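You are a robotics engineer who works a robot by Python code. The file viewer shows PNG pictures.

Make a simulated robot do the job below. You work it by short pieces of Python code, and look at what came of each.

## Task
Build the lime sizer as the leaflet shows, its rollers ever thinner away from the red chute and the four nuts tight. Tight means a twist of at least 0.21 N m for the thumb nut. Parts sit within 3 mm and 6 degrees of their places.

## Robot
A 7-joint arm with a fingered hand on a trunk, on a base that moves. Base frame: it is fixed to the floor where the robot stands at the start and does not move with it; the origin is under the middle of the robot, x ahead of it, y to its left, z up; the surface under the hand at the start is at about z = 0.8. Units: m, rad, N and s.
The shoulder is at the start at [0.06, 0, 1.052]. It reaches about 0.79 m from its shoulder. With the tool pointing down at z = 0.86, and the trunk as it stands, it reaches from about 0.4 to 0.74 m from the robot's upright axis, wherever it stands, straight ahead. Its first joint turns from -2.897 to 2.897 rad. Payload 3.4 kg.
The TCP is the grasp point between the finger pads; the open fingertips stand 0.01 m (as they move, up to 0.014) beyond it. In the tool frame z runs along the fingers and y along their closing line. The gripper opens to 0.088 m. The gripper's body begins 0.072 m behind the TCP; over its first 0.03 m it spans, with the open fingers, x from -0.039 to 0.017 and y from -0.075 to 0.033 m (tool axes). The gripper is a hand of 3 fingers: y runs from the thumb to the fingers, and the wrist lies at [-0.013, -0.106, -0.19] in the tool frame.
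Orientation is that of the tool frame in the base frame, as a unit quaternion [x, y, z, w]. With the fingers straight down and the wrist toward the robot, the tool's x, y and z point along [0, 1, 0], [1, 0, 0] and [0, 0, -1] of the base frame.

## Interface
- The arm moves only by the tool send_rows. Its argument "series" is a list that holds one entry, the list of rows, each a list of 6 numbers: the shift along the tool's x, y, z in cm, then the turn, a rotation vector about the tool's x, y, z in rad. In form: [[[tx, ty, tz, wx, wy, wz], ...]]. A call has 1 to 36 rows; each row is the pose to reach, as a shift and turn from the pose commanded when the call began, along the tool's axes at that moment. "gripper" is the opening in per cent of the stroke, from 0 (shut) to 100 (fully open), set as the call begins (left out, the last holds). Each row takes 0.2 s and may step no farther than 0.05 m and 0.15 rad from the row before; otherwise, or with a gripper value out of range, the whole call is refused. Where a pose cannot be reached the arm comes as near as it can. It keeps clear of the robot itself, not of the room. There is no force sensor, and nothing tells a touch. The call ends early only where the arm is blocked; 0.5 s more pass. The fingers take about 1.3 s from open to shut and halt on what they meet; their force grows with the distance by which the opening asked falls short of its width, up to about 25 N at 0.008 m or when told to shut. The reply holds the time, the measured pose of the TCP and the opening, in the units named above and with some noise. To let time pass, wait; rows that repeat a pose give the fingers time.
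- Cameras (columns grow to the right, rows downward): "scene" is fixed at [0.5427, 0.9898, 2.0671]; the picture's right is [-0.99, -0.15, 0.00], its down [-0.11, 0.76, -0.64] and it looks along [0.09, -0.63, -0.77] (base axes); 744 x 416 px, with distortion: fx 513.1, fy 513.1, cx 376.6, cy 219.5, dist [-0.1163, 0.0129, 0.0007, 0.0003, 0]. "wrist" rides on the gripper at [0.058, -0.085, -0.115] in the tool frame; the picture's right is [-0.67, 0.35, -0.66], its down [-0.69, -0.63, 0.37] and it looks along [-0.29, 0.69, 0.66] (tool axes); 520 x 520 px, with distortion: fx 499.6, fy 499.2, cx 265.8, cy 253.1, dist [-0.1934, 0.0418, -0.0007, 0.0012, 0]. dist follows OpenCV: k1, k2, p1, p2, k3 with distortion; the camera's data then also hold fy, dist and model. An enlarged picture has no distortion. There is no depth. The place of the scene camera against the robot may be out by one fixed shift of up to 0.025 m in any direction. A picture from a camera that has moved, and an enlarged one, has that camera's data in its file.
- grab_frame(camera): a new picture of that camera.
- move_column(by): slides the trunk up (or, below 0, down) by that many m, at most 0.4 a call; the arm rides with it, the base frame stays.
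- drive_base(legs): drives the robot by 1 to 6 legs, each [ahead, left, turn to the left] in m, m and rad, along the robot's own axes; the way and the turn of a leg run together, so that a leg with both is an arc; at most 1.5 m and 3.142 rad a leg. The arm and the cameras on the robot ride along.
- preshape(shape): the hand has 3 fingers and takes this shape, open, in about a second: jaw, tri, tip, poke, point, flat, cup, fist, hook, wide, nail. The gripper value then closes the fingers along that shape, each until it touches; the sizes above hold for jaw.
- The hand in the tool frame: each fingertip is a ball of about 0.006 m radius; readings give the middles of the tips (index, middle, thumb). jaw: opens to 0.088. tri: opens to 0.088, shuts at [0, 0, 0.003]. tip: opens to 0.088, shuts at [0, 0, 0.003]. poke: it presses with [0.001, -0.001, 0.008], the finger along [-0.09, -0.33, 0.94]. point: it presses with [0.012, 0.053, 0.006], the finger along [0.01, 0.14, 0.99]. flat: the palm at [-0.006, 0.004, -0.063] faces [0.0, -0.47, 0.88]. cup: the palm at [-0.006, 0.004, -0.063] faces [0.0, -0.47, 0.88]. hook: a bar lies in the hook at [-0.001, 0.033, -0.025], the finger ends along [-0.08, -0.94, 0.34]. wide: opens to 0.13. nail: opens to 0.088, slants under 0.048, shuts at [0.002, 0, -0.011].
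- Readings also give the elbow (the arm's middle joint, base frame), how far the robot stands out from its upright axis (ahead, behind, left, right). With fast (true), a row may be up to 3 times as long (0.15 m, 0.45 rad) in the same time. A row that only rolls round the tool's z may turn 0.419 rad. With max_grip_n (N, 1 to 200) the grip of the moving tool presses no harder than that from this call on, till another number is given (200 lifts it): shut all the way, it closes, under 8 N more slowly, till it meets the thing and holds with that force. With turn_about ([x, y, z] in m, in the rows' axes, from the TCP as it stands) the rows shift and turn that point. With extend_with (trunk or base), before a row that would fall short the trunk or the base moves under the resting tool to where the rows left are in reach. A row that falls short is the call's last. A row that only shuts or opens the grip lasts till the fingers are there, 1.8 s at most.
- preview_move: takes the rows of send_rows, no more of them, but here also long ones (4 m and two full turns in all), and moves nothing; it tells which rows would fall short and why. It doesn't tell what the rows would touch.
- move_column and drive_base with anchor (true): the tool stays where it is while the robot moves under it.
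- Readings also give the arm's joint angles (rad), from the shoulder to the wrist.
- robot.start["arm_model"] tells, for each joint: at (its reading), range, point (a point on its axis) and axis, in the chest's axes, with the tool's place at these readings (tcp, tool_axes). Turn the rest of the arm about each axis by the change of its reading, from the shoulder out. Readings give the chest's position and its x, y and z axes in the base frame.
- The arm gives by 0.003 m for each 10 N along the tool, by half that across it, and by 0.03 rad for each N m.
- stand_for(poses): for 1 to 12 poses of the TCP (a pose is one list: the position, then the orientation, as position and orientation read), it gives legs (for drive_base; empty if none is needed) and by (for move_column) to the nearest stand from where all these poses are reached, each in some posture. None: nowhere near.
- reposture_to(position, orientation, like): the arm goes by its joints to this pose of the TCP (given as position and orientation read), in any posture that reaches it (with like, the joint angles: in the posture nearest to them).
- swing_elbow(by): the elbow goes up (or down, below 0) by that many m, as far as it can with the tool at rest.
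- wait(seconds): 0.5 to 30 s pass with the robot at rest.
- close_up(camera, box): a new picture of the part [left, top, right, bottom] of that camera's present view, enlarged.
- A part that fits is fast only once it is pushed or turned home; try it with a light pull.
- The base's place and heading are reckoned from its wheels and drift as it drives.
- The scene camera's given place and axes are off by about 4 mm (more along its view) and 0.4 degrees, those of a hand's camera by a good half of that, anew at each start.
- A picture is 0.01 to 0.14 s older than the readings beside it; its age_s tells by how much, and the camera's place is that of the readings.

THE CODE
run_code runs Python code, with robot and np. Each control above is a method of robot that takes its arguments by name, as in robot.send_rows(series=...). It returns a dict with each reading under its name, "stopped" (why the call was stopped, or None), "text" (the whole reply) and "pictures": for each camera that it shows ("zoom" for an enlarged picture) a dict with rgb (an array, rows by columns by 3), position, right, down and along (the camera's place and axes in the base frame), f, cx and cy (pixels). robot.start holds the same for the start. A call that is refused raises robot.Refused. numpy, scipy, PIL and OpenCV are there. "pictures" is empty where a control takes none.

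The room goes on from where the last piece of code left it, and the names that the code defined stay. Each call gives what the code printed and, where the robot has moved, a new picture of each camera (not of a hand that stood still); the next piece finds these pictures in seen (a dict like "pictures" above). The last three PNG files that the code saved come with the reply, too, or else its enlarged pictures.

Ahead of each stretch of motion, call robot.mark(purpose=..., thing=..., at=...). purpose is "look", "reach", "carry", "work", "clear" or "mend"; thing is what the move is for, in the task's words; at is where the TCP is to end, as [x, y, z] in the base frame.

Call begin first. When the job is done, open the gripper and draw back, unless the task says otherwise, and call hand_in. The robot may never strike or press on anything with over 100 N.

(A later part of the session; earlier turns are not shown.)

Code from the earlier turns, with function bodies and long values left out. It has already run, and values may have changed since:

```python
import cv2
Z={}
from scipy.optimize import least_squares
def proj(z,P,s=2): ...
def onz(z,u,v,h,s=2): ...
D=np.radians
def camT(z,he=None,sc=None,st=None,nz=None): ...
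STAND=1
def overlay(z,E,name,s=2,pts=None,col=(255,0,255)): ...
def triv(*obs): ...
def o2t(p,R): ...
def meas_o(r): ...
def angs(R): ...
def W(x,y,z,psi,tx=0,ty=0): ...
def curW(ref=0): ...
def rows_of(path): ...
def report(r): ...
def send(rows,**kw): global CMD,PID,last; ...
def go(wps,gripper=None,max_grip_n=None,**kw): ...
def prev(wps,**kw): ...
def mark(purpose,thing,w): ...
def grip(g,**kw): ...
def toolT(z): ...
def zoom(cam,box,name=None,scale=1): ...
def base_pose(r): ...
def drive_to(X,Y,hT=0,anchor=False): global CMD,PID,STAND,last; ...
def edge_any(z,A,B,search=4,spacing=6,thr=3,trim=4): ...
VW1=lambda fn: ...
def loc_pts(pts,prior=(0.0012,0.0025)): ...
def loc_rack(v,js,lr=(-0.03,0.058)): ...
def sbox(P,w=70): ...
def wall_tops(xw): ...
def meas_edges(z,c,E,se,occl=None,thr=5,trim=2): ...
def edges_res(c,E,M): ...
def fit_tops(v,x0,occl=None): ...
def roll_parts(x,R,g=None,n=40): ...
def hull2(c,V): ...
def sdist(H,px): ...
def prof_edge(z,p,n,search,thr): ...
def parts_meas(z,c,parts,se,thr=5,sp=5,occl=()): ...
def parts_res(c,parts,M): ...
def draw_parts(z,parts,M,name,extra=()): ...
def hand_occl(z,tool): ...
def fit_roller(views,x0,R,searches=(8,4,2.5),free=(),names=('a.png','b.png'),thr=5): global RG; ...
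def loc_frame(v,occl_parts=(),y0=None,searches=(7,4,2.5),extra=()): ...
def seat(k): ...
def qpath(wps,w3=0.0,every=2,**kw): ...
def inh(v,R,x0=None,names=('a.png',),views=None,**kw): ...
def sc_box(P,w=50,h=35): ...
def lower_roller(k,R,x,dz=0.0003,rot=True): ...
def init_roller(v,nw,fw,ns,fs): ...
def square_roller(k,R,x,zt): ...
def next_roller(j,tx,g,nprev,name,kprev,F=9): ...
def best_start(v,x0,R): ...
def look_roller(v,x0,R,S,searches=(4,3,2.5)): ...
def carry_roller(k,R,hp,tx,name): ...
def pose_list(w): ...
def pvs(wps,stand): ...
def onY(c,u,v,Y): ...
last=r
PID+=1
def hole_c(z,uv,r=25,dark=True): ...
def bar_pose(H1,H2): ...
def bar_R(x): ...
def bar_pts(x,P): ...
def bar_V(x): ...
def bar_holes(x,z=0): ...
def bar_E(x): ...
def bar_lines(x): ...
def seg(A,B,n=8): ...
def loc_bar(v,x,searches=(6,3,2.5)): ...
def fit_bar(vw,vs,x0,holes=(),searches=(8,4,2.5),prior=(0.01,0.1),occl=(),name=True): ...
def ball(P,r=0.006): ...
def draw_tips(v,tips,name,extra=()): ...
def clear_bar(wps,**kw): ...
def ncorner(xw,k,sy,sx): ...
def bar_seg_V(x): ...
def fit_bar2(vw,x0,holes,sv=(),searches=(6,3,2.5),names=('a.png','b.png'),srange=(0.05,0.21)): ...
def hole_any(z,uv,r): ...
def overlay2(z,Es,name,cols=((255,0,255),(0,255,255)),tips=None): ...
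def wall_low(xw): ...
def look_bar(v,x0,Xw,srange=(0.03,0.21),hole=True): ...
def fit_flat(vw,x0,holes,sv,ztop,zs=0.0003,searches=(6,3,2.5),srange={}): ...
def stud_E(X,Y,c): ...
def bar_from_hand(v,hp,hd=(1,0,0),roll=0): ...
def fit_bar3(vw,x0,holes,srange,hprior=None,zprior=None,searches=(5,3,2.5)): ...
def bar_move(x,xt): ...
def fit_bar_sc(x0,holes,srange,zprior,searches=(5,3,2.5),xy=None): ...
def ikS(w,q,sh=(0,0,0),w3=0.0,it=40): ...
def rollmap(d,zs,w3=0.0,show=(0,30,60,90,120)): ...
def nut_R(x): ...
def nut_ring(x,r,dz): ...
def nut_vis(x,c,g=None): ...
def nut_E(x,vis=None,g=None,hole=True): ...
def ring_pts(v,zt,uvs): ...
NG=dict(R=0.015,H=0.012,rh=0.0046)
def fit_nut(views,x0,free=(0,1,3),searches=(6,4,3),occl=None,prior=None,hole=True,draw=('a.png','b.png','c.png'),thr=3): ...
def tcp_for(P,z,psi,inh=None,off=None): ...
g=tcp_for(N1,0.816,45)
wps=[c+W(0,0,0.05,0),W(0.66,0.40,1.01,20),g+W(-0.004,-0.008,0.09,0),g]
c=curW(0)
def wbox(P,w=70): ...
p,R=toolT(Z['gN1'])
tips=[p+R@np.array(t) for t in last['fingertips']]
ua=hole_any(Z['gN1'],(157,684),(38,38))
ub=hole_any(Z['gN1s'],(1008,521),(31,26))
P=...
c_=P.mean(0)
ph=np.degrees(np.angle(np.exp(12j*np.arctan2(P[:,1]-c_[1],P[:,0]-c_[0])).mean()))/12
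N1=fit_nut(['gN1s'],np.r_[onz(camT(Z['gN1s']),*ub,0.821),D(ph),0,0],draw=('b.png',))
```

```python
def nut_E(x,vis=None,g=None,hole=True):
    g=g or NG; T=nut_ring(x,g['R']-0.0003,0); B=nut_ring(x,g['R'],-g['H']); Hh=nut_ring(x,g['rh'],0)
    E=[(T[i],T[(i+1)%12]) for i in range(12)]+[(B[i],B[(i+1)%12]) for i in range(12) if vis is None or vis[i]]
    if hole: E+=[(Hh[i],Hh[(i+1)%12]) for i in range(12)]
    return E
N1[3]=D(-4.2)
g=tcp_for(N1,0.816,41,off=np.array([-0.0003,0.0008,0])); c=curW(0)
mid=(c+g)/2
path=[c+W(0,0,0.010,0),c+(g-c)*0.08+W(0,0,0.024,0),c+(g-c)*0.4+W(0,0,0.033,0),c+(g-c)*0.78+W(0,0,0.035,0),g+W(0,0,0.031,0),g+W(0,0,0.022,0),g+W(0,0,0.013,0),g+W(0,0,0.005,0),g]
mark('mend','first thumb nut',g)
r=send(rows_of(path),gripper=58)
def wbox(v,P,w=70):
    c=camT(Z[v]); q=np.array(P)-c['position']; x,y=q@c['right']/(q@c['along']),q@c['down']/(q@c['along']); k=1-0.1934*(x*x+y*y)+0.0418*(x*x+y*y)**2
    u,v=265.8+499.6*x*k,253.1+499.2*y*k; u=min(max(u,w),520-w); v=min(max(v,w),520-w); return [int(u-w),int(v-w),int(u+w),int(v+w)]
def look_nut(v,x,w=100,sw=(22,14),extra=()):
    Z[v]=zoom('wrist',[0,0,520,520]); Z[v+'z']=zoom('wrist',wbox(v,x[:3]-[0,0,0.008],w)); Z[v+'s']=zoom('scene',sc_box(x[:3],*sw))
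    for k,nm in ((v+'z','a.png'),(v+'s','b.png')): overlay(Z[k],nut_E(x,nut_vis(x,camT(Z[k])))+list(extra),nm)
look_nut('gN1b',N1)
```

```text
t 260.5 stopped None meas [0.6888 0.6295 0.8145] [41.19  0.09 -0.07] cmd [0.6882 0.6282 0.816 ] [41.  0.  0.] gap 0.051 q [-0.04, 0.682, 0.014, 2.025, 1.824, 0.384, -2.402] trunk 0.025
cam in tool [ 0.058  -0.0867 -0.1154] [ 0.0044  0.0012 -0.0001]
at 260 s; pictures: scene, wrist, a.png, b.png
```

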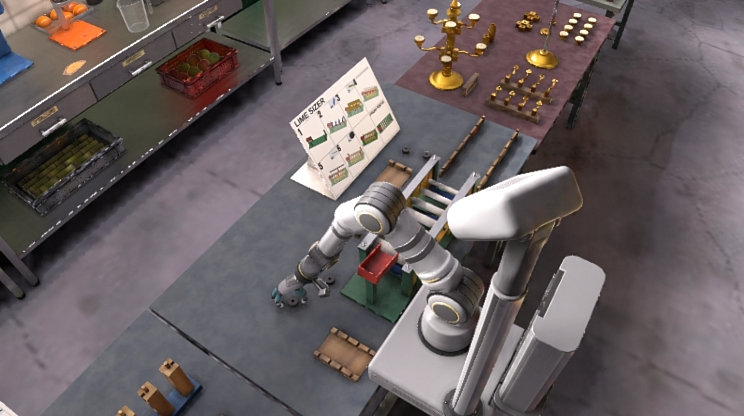

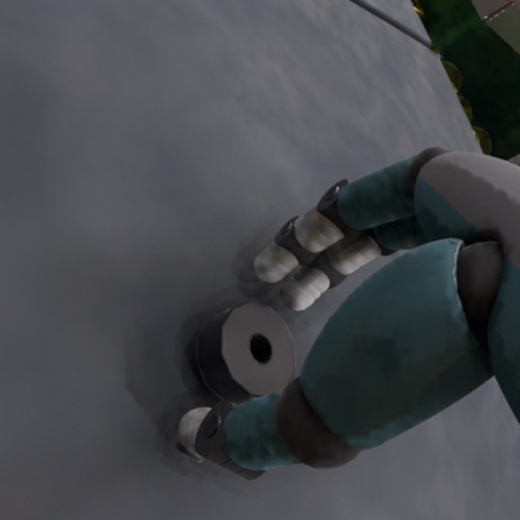

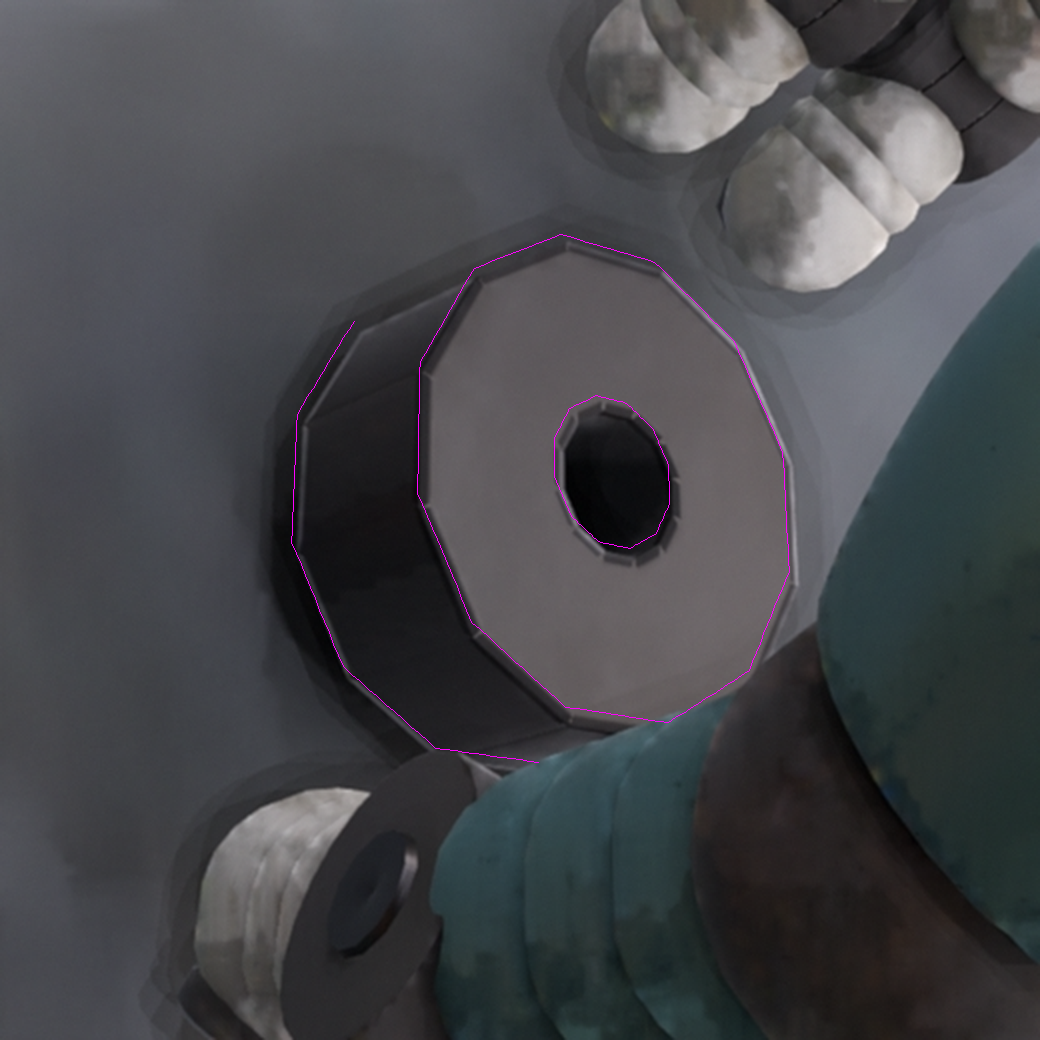

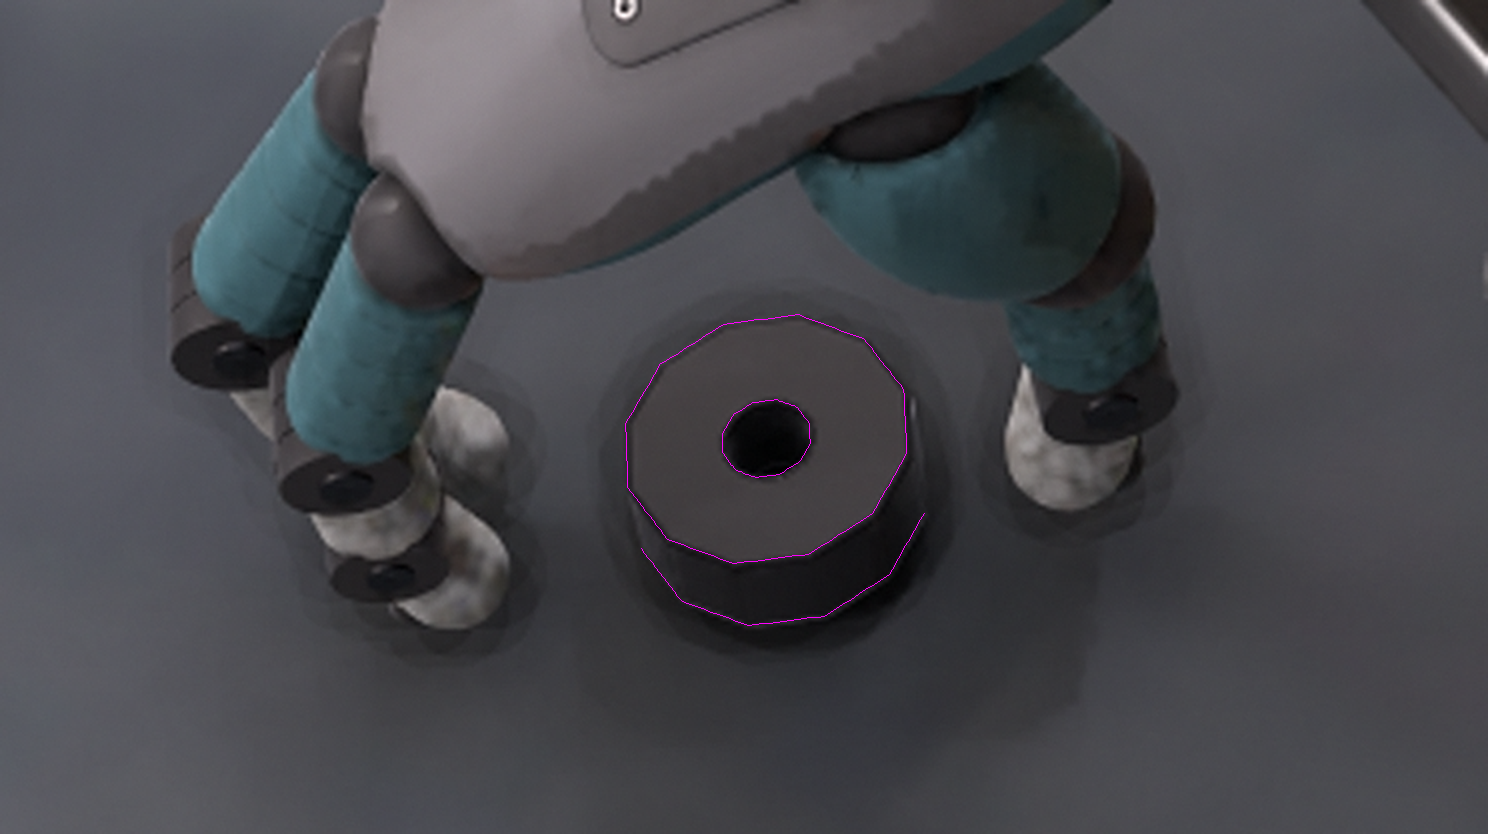

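```python
def inhand(v,x): 
    p,R=toolT(Z[v]); return R.T@(x[:3]-p),R.T@nut_R(x)[:,2]
mark('reach','first thumb nut',curW(0.7))
r=grip(0,max_grip_n=12)
look_nut('cN1',N1)
print(last['fingertips'],last["joints allow a turn about the tool's z of"] if "joints allow a turn about the tool's z of" in last else '')
xa=fit_nut(['gN1bz'],N1,draw=(),searches=(8,5,3)); print('before',inhand('gN1b',xa))
```

```text
t 262.5 stopped None meas [0.6888 0.6294 0.8145] [41.19  0.09 -0.07] cmd [0.6882 0.6282 0.816 ] [41.  0.  0.] gap 0.0227 q [-0.04, 0.682, 0.014, 2.025, 1.824, 0.384, -2.402] trunk 0.025
cam in tool [ 0.0581 -0.0867 -0.1154] [0.0042 0.0013 0.0002]
[[0.005, 0.0156, 0.004], [-0.0103, 0.0171, 0.0029], [-0.0003, -0.0192, 0.0025]] [6.283, -2.793]
nut [0.6886 0.6261 0.821 ] [-4.4  0.   0. ] rms 0.63 60
before (array([-0.0021, -0.0025, -0.0058]), array([-0.0005,  0.0022, -1.    ]))
at 262 s; pictures: scene, wrist, a.png, b.png
```

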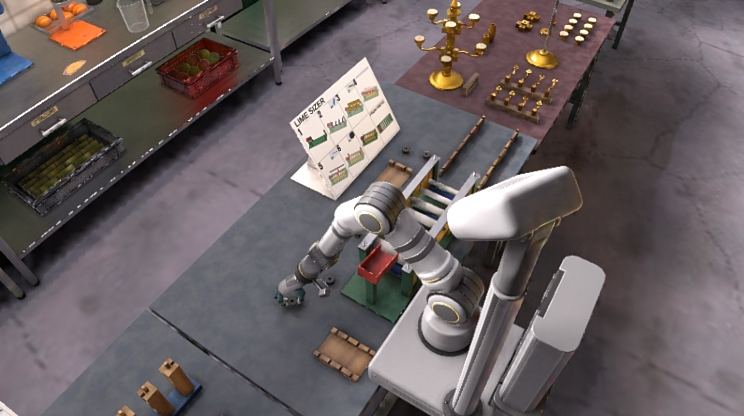

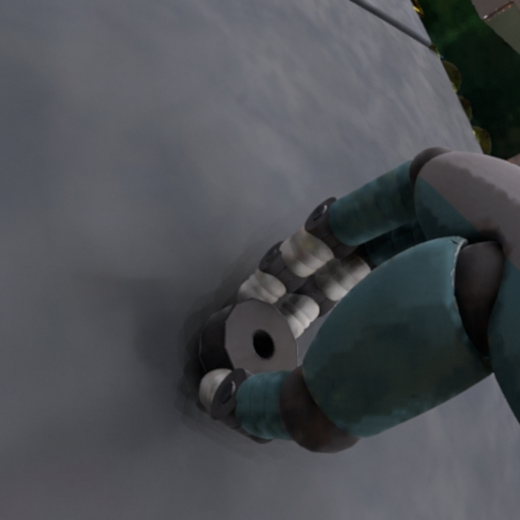

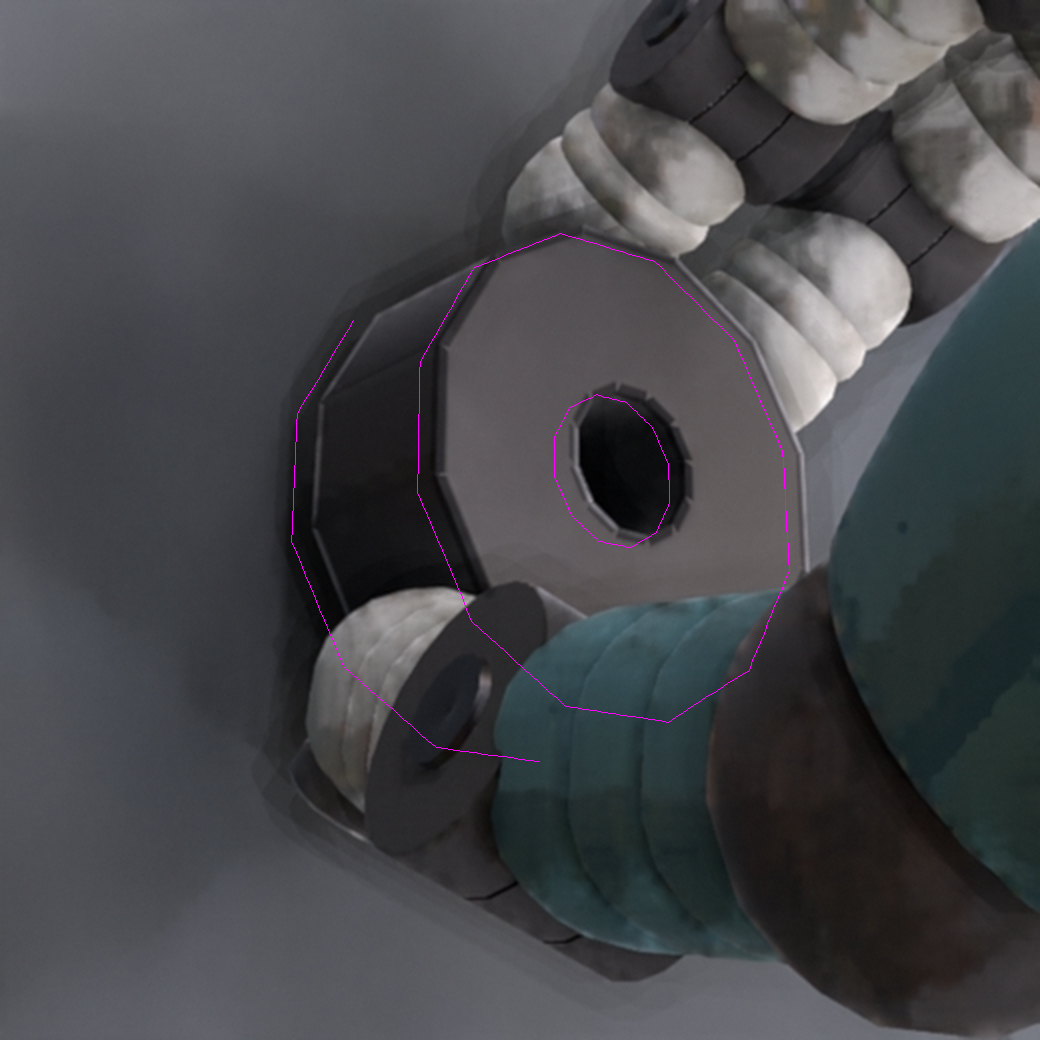

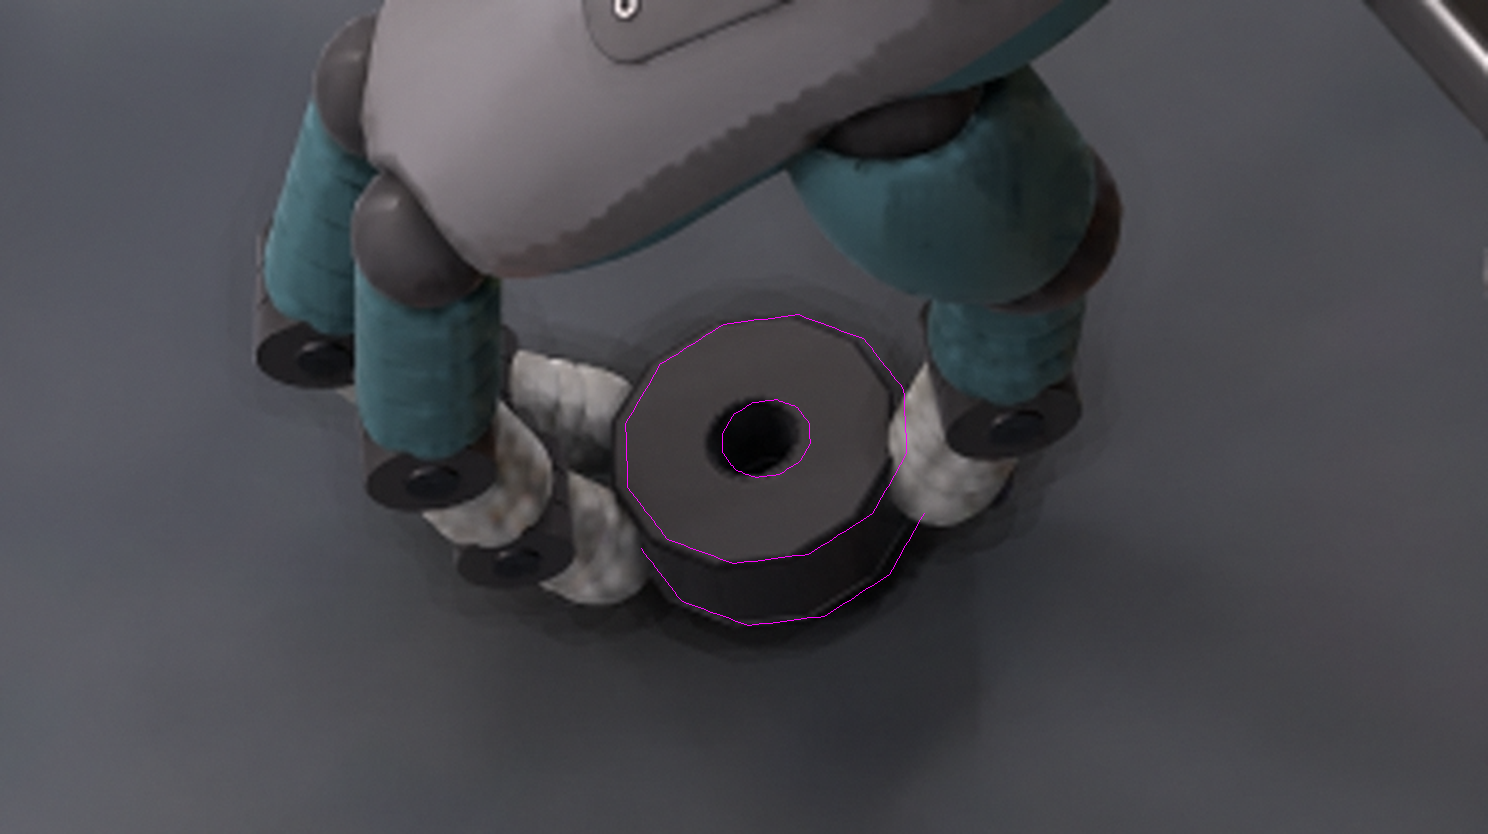

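```python
FL=np.array([0.576,0.4293]); NL=np.array([0.436,0.4293]); FR=np.array([0.576,0.0236]); NR=np.array([0.436,0.0236])
bp=base_pose(last); print(bp)
c=curW(0.7); DXB=0.055-bp[0]
t=tcp_for(FL-[DXB,0],1.08,92)
wps=[c+W(0,0,0.07,0),t+W(-0.01,0.06,-0.04,-15),t]
prev(wps,blend=[0.04,0.06],start=0.008); qpath(wps,blend=[0.04,0.06],start=0.008)
```

```text
(np.float64(0.2029911865022379), np.float64(0.524054255416395), np.float64(0.00749892847734058))
13 rows: every row is in reach
fingertips at the last pose, as now bent (base frame): [[0.833, 0.095, 1.076], [0.847, 0.09, 1.077], [0.824, 0.061, 1.078]]
[0.688 0.628 0.823] [41.  0.  0.] [-0.08  0.65 -0.03  2.04  1.8   0.4  -2.35] 
[0.688 0.628 0.853] [41.  0.  0.] [-0.05  0.56 -0.    2.06  1.61  0.38 -2.16] 
[0.693 0.602 0.915] [48.  0.  0.] [ 0.05  0.41  0.    2.01  1.1   0.54 -1.79] 
[0.702 0.548 0.975] [62.  0.  0.] [ 0.2   0.4   0.    1.8   0.81  0.91 -1.78] 
[0.711 0.495 1.031] [76.  0.  0.] [ 0.32  0.48  0.01  1.47  0.67  1.3  -1.85] 
[0.718 0.448 1.067] [87.  0.  0.] [ 0.41  0.65  0.03  1.1   0.59  1.62 -1.94] 
[0.721 0.429 1.08 ] [92.  0.  0.] [ 0.44  0.74  0.05  0.9   0.56  1.76 -1.96]
at 262 s; pictures: scene, wrist
```

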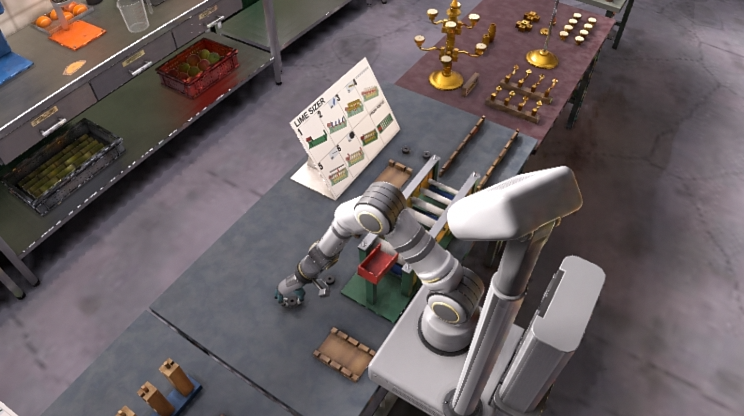

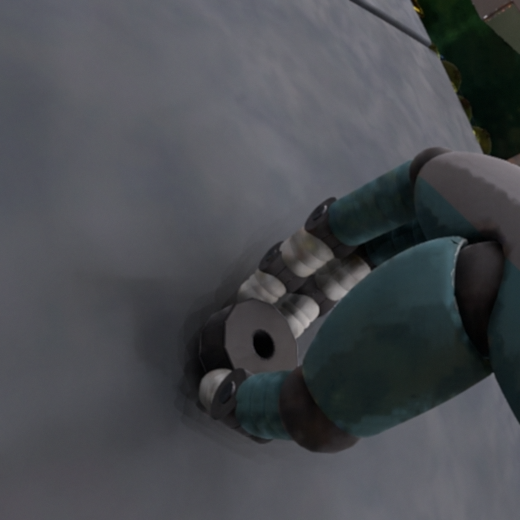

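```python
mark('carry','first thumb nut',W(0.576,0.4293,0.99,92))
r=go(wps,blend=[0.04,0.06],start=0.008)
assert r['finger_gap']>0.018
r=drive_to(0.055,bp[1],np.degrees(bp[2]))
r=robot.move_column(by=-0.09); last=r; PID+=1; CMD=list(meas_o(r)); report(r); print(r['text'])
p,R=o2t(*meas_o(r)); x=np.r_[p+R@[-0.002,-0.001,-0.0058],N1[3]+D(51),0,0]
look_nut('hN1',x,w=130,sw=(28,18),extra=stud_E(*FL,camT(Z['cN1s'])))
overlay(Z['hN1'],bar_E(np.array([0.576,0.2264,0.942,D(90),0,0]))+nut_E(x),'c.png')
```

```text
13 rows
t 265.5 stopped None meas [0.7206 0.4288 1.0796] [91.86  0.02  0.11] cmd [0.7215 0.4292 1.08  ] [92.  0.  0.] gap 0.0219 q [0.326, 0.756, -0.18, 0.899, 0.698, 1.799, -2.016] trunk 0.025
time_s: 267.2
position: [0.6965, 0.1396, 1.0792]
orientation: [0.203, 0.979, -0.001, -0.002]
finger_gap: 0.0219
shape: jaw
fingertips: [[0.0064, 0.0166, 0.0028], [-0.0091, 0.017, 0.0031], [-0.0001, -0.0189, 0.0029]]
joint angles: [0.325, 0.756, -0.18, 0.901, 0.698, 1.798, -2.014]
elbow: [0.4661, 0.2814, 1.2591]
trunk travel left (down, up): [-0.565, 0.025]
robot x, y, heading: [0.2752, 0.4494, -0.427]
stands out: [0.578, 0.273, 0.278, 0.276]
chest position: [0.2702, 0.4493, 1.0923]
chest axes: [[0.9075, -0.4199, 0.0002], [0.4199, 0.9075, -0.0002], [-0.0001, 0.0003, 1.0]]
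(np.float64(0.05991440845864243), np.float64(0.528941543484814), np.float64(0.012498928477340564))
t 267.2 stopped None meas [0.573  0.4278 1.0792] [91.75  0.16  0.2 ] cmd [0.573  0.4278 1.0792] [91.75  0.16  0.2 ] gap 0.0219 q [0.325, 0.756, -0.18, 0.901, 0.698, 1.798, -2.014] trunk 0.025
t 268.9 stopped None meas [0.5731 0.4282 0.9892] [91.75  0.16  0.2 ] cmd [0.5731 0.4282 0.9892] [91.75  0.16  0.2 ] gap 0.022 q [0.325, 0.752, -0.178, 0.904, 0.696, 1.796, -2.016] trunk 0.115
time_s: 268.9
position: [0.6968, 0.1399, 0.9892]
orientation: [0.203, 0.979, -0.001, -0.002]
finger_gap: 0.022
shape: jaw
fingertips: [[0.0064, 0.0166, 0.0028], [-0.0089, 0.0158, 0.0034], [0.0009, -0.0194, 0.0031]]
joint angles: [0.325, 0.752, -0.178, 0.904, 0.696, 1.796, -2.016]
elbow: [0.4685, 0.2821, 1.1691]
trunk travel left (down, up): [-0.475, 0.115]
robot x, y, heading: [0.2753, 0.4494, -0.427]
stands out: [0.578, 0.273, 0.278, 0.276]
chest position: [0.2716, 0.4484, 1.0019]
chest axes: [[0.9075, -0.42, 0.0], [0.42, 0.9075, -0.0002], [0.0001, 0.0002, 1.0]]
cam in tool [ 0.0591 -0.085  -0.1142] [ 0.0024  0.0015 -0.0012]
at 269 s; pictures: scene, wrist, a.png, b.png, c.png
```

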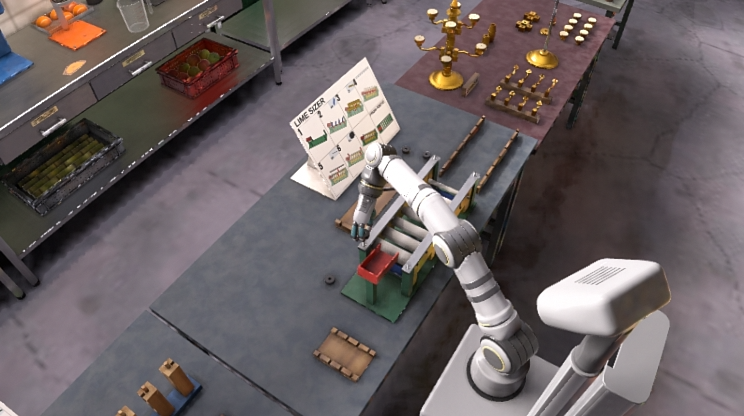

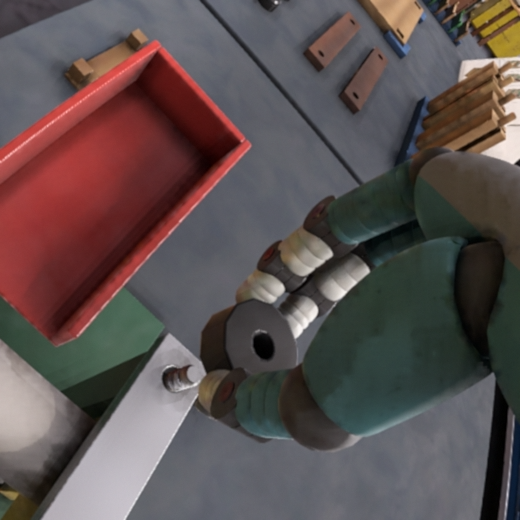

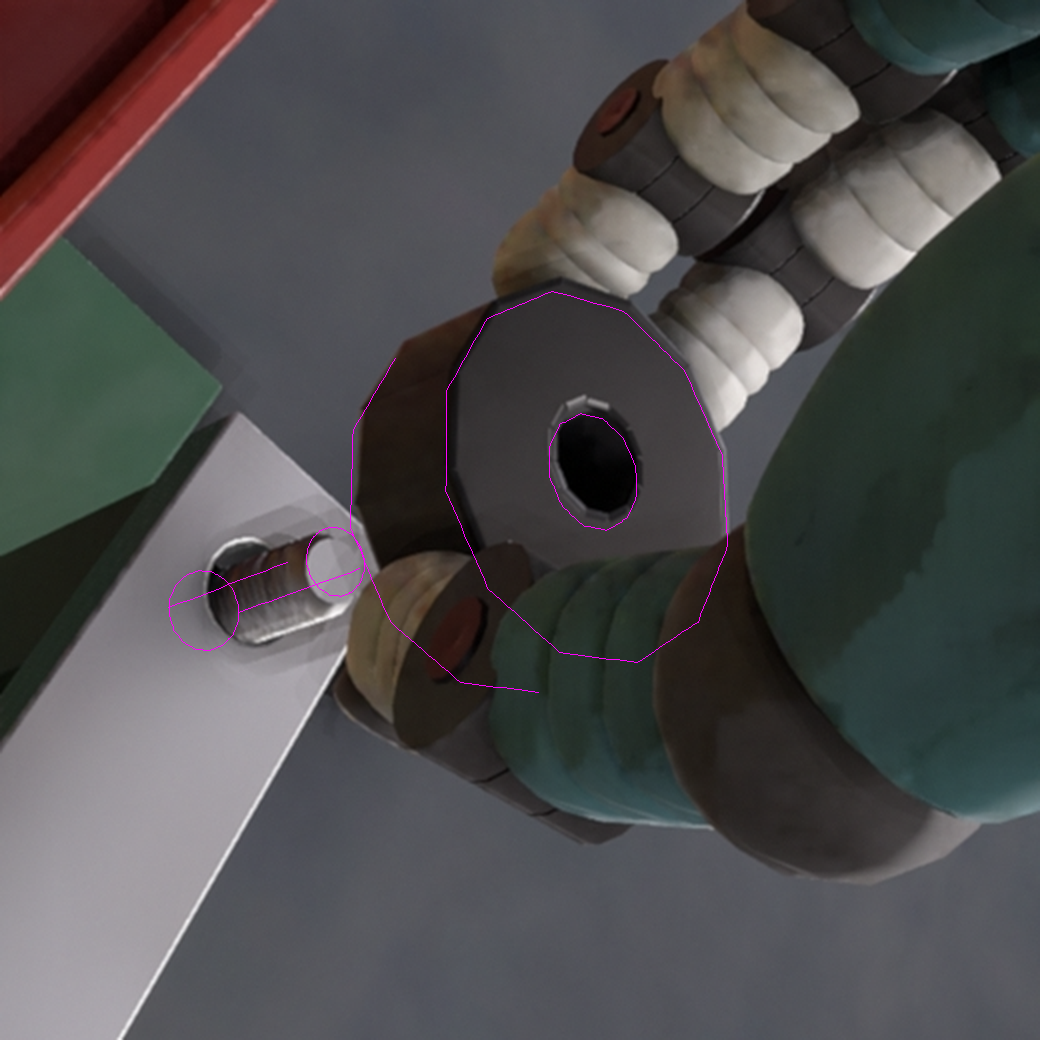

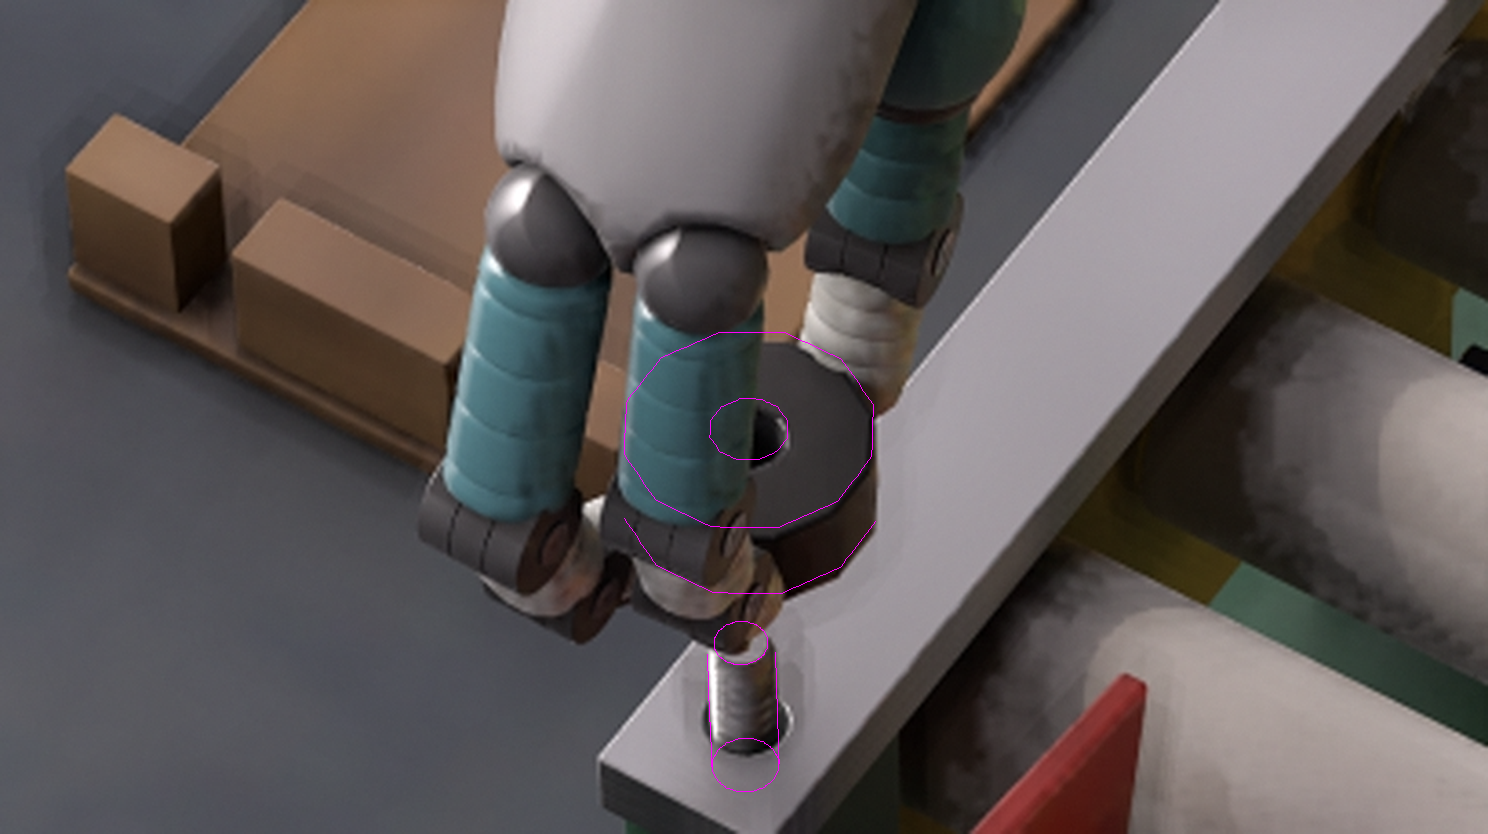

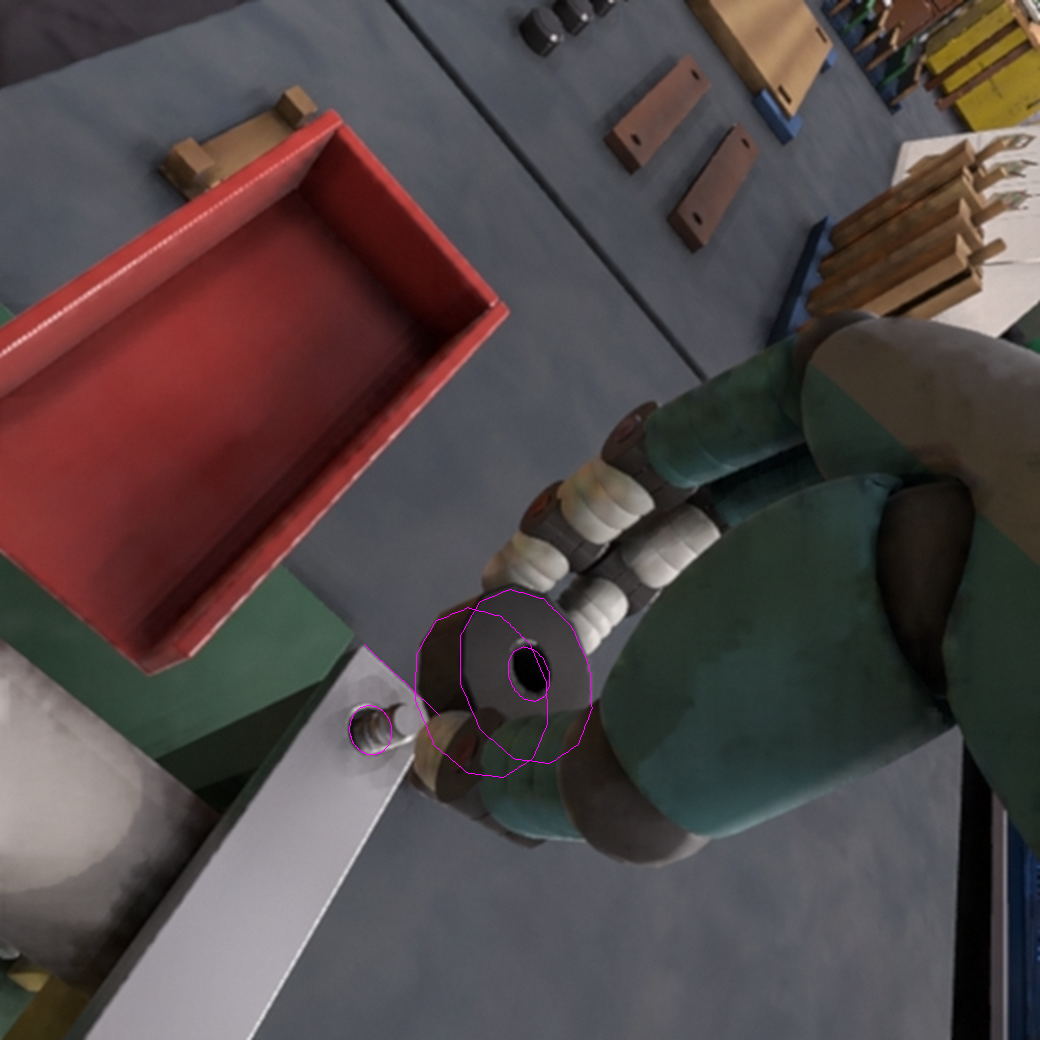

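```python
def poly(*p): return ((np.array(p,float)+0.5)/2-0.5).astype(np.float32)
ut=hole_any(Z['hN1z'],(336,572),(29,34)); print(ut)
loc_pts([('hN1z',np.r_[FL,0.956],ut),('hN1z',np.r_[FL,0.942],(255,590))])
OC={'hN1z':[poly((340,640),(370,560),(440,545),(480,545),(520,535),(560,555),(700,540),(745,520),(760,470),(900,300),(1040,300),(1040,900),(340,900))],
    'hN1s':[poly((400,150),(770,230),(766,330),(756,500),(785,590),(770,660),(400,660))]}
x0=x+np.r_[0,0.001,0,0,0,0]
xn=fit_nut(['hN1z','hN1s'],x0,free=range(6),occl=OC,searches=(8,5,3,3)); print(inhand('hN1',xn))
B=xn[:3]-nut_R(xn)[:,2]*0.016; print('bottom',B,'minus stud',B[:2]-FL); p,R=toolT(Z['hN1']); print('tool',p,np.degrees(angs(R)),'tool-cmd',p-curW(1.6)[:3])
```

```text
[335.0772 572.4001]
nz [-0.0003  0.0004  0.0002 -0.0004 -0.0004  0.    ] res [-0.3 -5.6  0.3  6. ]
nut [0.5742 0.4286 0.9959] [45.3  3.2 -1.2] rms 1.04 72
(array([-0.0019, -0.0016, -0.0071]), array([ 0.025 , -0.0561, -0.9981]))
bottom [0.5745 0.4295 0.98  ] minus stud [-0.0015  0.0002]
tool [0.5722 0.4302 0.9888] [91.8595  0.0469  0.1244] tool-cmd [-0.0009  0.0019 -0.0004]
at 269 s; pictures: a.png, b.png
```

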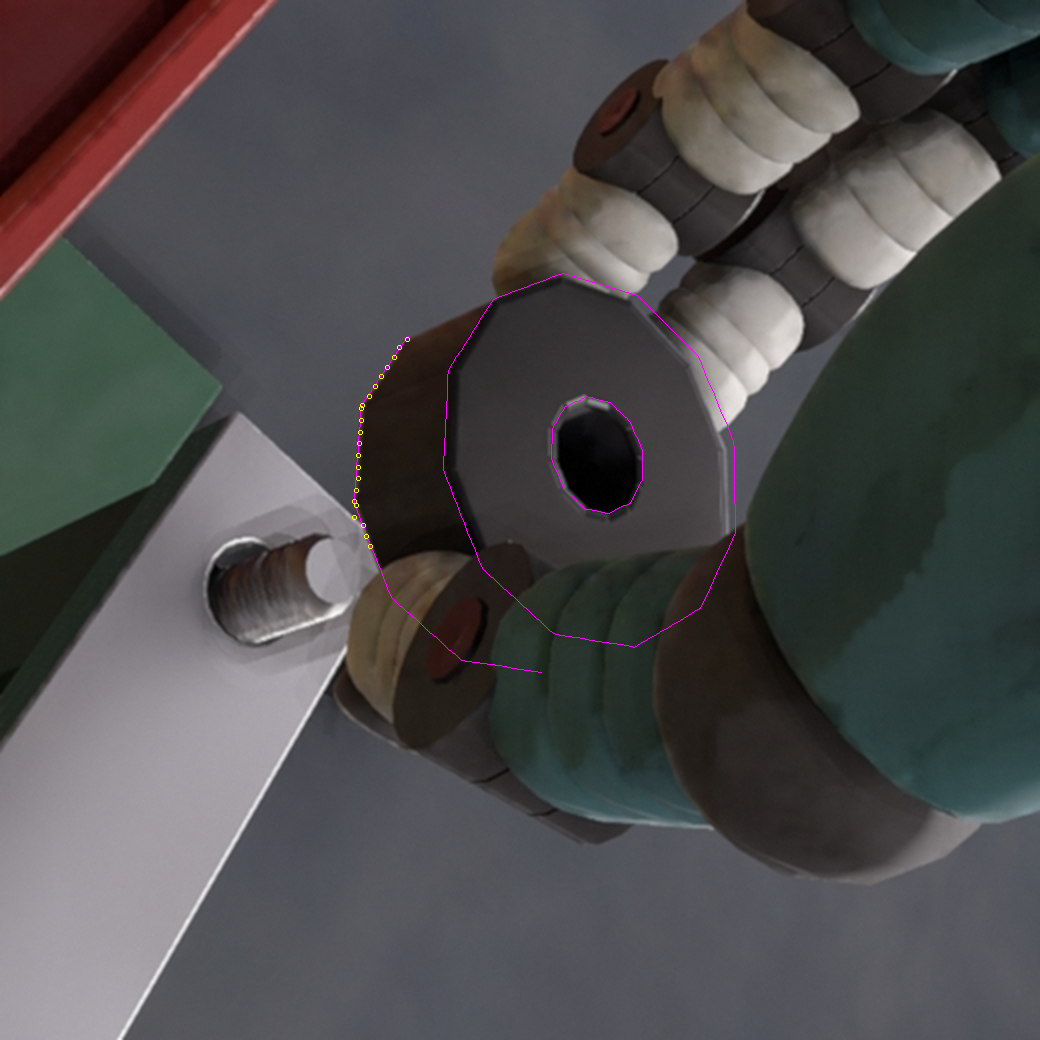

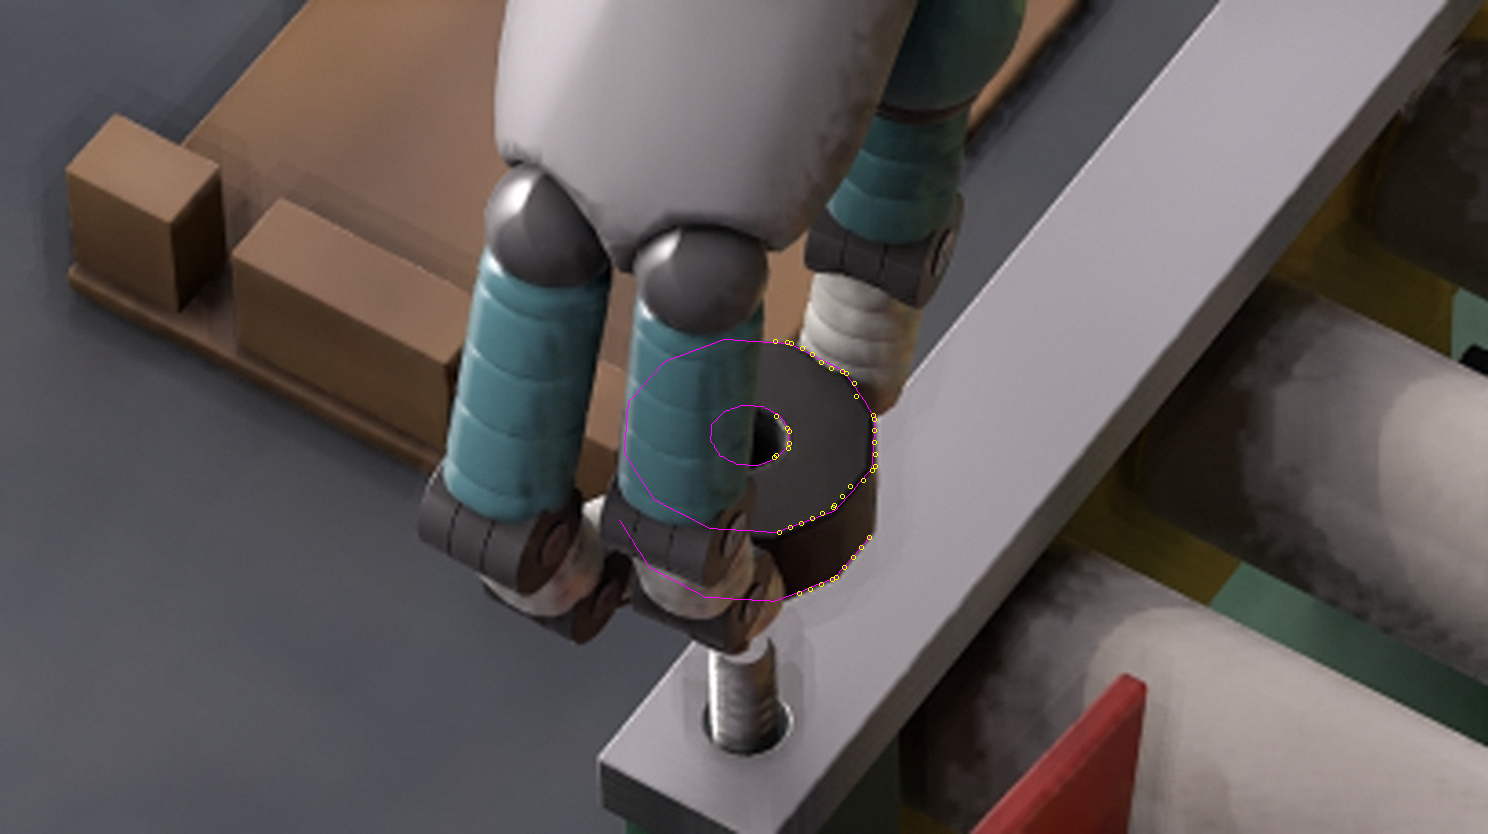

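```python
def meas_edges2(z,c,E,se,occl=None,thr=5,trim=1):
    M=[]
    for i,(A,B) in enumerate(E):
        uv=proj(c,np.array([A,B]),1); px=np.array(edge_any(z,uv[0],uv[1],se,spacing=5,thr=thr,trim=trim)).reshape(-1,2)
        for oc in (occl or []):
            if len(px): px=px[[cv2.pointPolygonTest(oc,(float(a),float(b)),True)<-3 for a,b in px]]
        if len(px): M.append((i,px))
    return M
def fit_nut(views,x0,free=(0,1,3),searches=(6,4,3),occl=None,prior=None,hole=True,draw=('a.png','b.png','c.png'),thr=3,quiet=False):
    x=np.array(x0,float); x0=x.copy(); free=list(free); sg=np.array([0.004,0.004,0.004,0.3,0.06,0.06]) if prior is None else np.array(prior)
    C={v:camT(Z[v]) for v in views}; SCL={v:C[v]['f']/np.linalg.norm(x[:3]-C[v]['position'])/1000 for v in views}
    for se in searches:
        VS={v:nut_vis(x,C[v]) for v in views}
        M={v:meas_edges2(Z[v],C[v],nut_E(x,VS[v],hole=hole),max(2.5,se*SCL[v]/7),occl=(occl or {}).get(v),thr=thr,trim=1) for v in views}
        def f(y):
            xx=x.copy(); xx[free]=y
            return np.concatenate([edges_res(C[v],nut_E(xx,VS[v],hole=hole),M[v])/(0.3*SCL[v]) for v in views]+[((xx-x0)/sg)[free]])
        s=least_squares(f,x[free],x_scale=1e-3,loss='soft_l1'); x[free]=s.x
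    if not quiet: print('nut',x[:3],np.degrees(x[3:]).round(1),'rms',np.sqrt(np.mean(s.fun**2)).round(2),len(s.fun))
    for v,nm in zip(views,draw): overlay(Z[v],nut_E(x,VS[v],hole=hole),nm,pts=[(q+0.5)*2-0.5 for i,px in M[v] for q in px])
    return x
loc_pts([('hN1z',np.r_[FL,0.956],ut)])
xn=fit_nut(['hN1z','hN1s'],x0,free=range(6),occl=OC,searches=(8,5,3,3)); print(inhand('hN1',xn))
B=xn[:3]-nut_R(xn)[:,2]*0.016; print('bottom',B,'minus stud',B[:2]-FL); p,R=toolT(Z['hN1']); print('tool',p,np.degrees(angs(R)),'tool-cmd',p-curW(1.6)[:3])
```

```text
nz [-0.0005  0.0008  0.0002  0.0001  0.0001  0.    ] res [ 0.  -0.1]
nut [0.5746 0.4291 0.9955] [44.6 -0.5  2. ] rms 0.77 150
(array([-0.0026, -0.0015, -0.0067]), array([-0.0319,  0.0078, -0.9995]))
bottom [0.574  0.4289 0.9795] minus stud [-0.002  -0.0004]
tool [0.5719 0.4305 0.9888] [91.8598  0.0208  0.1519] tool-cmd [-0.0012  0.0023 -0.0004]
at 269 s; pictures: a.png, b.png
```

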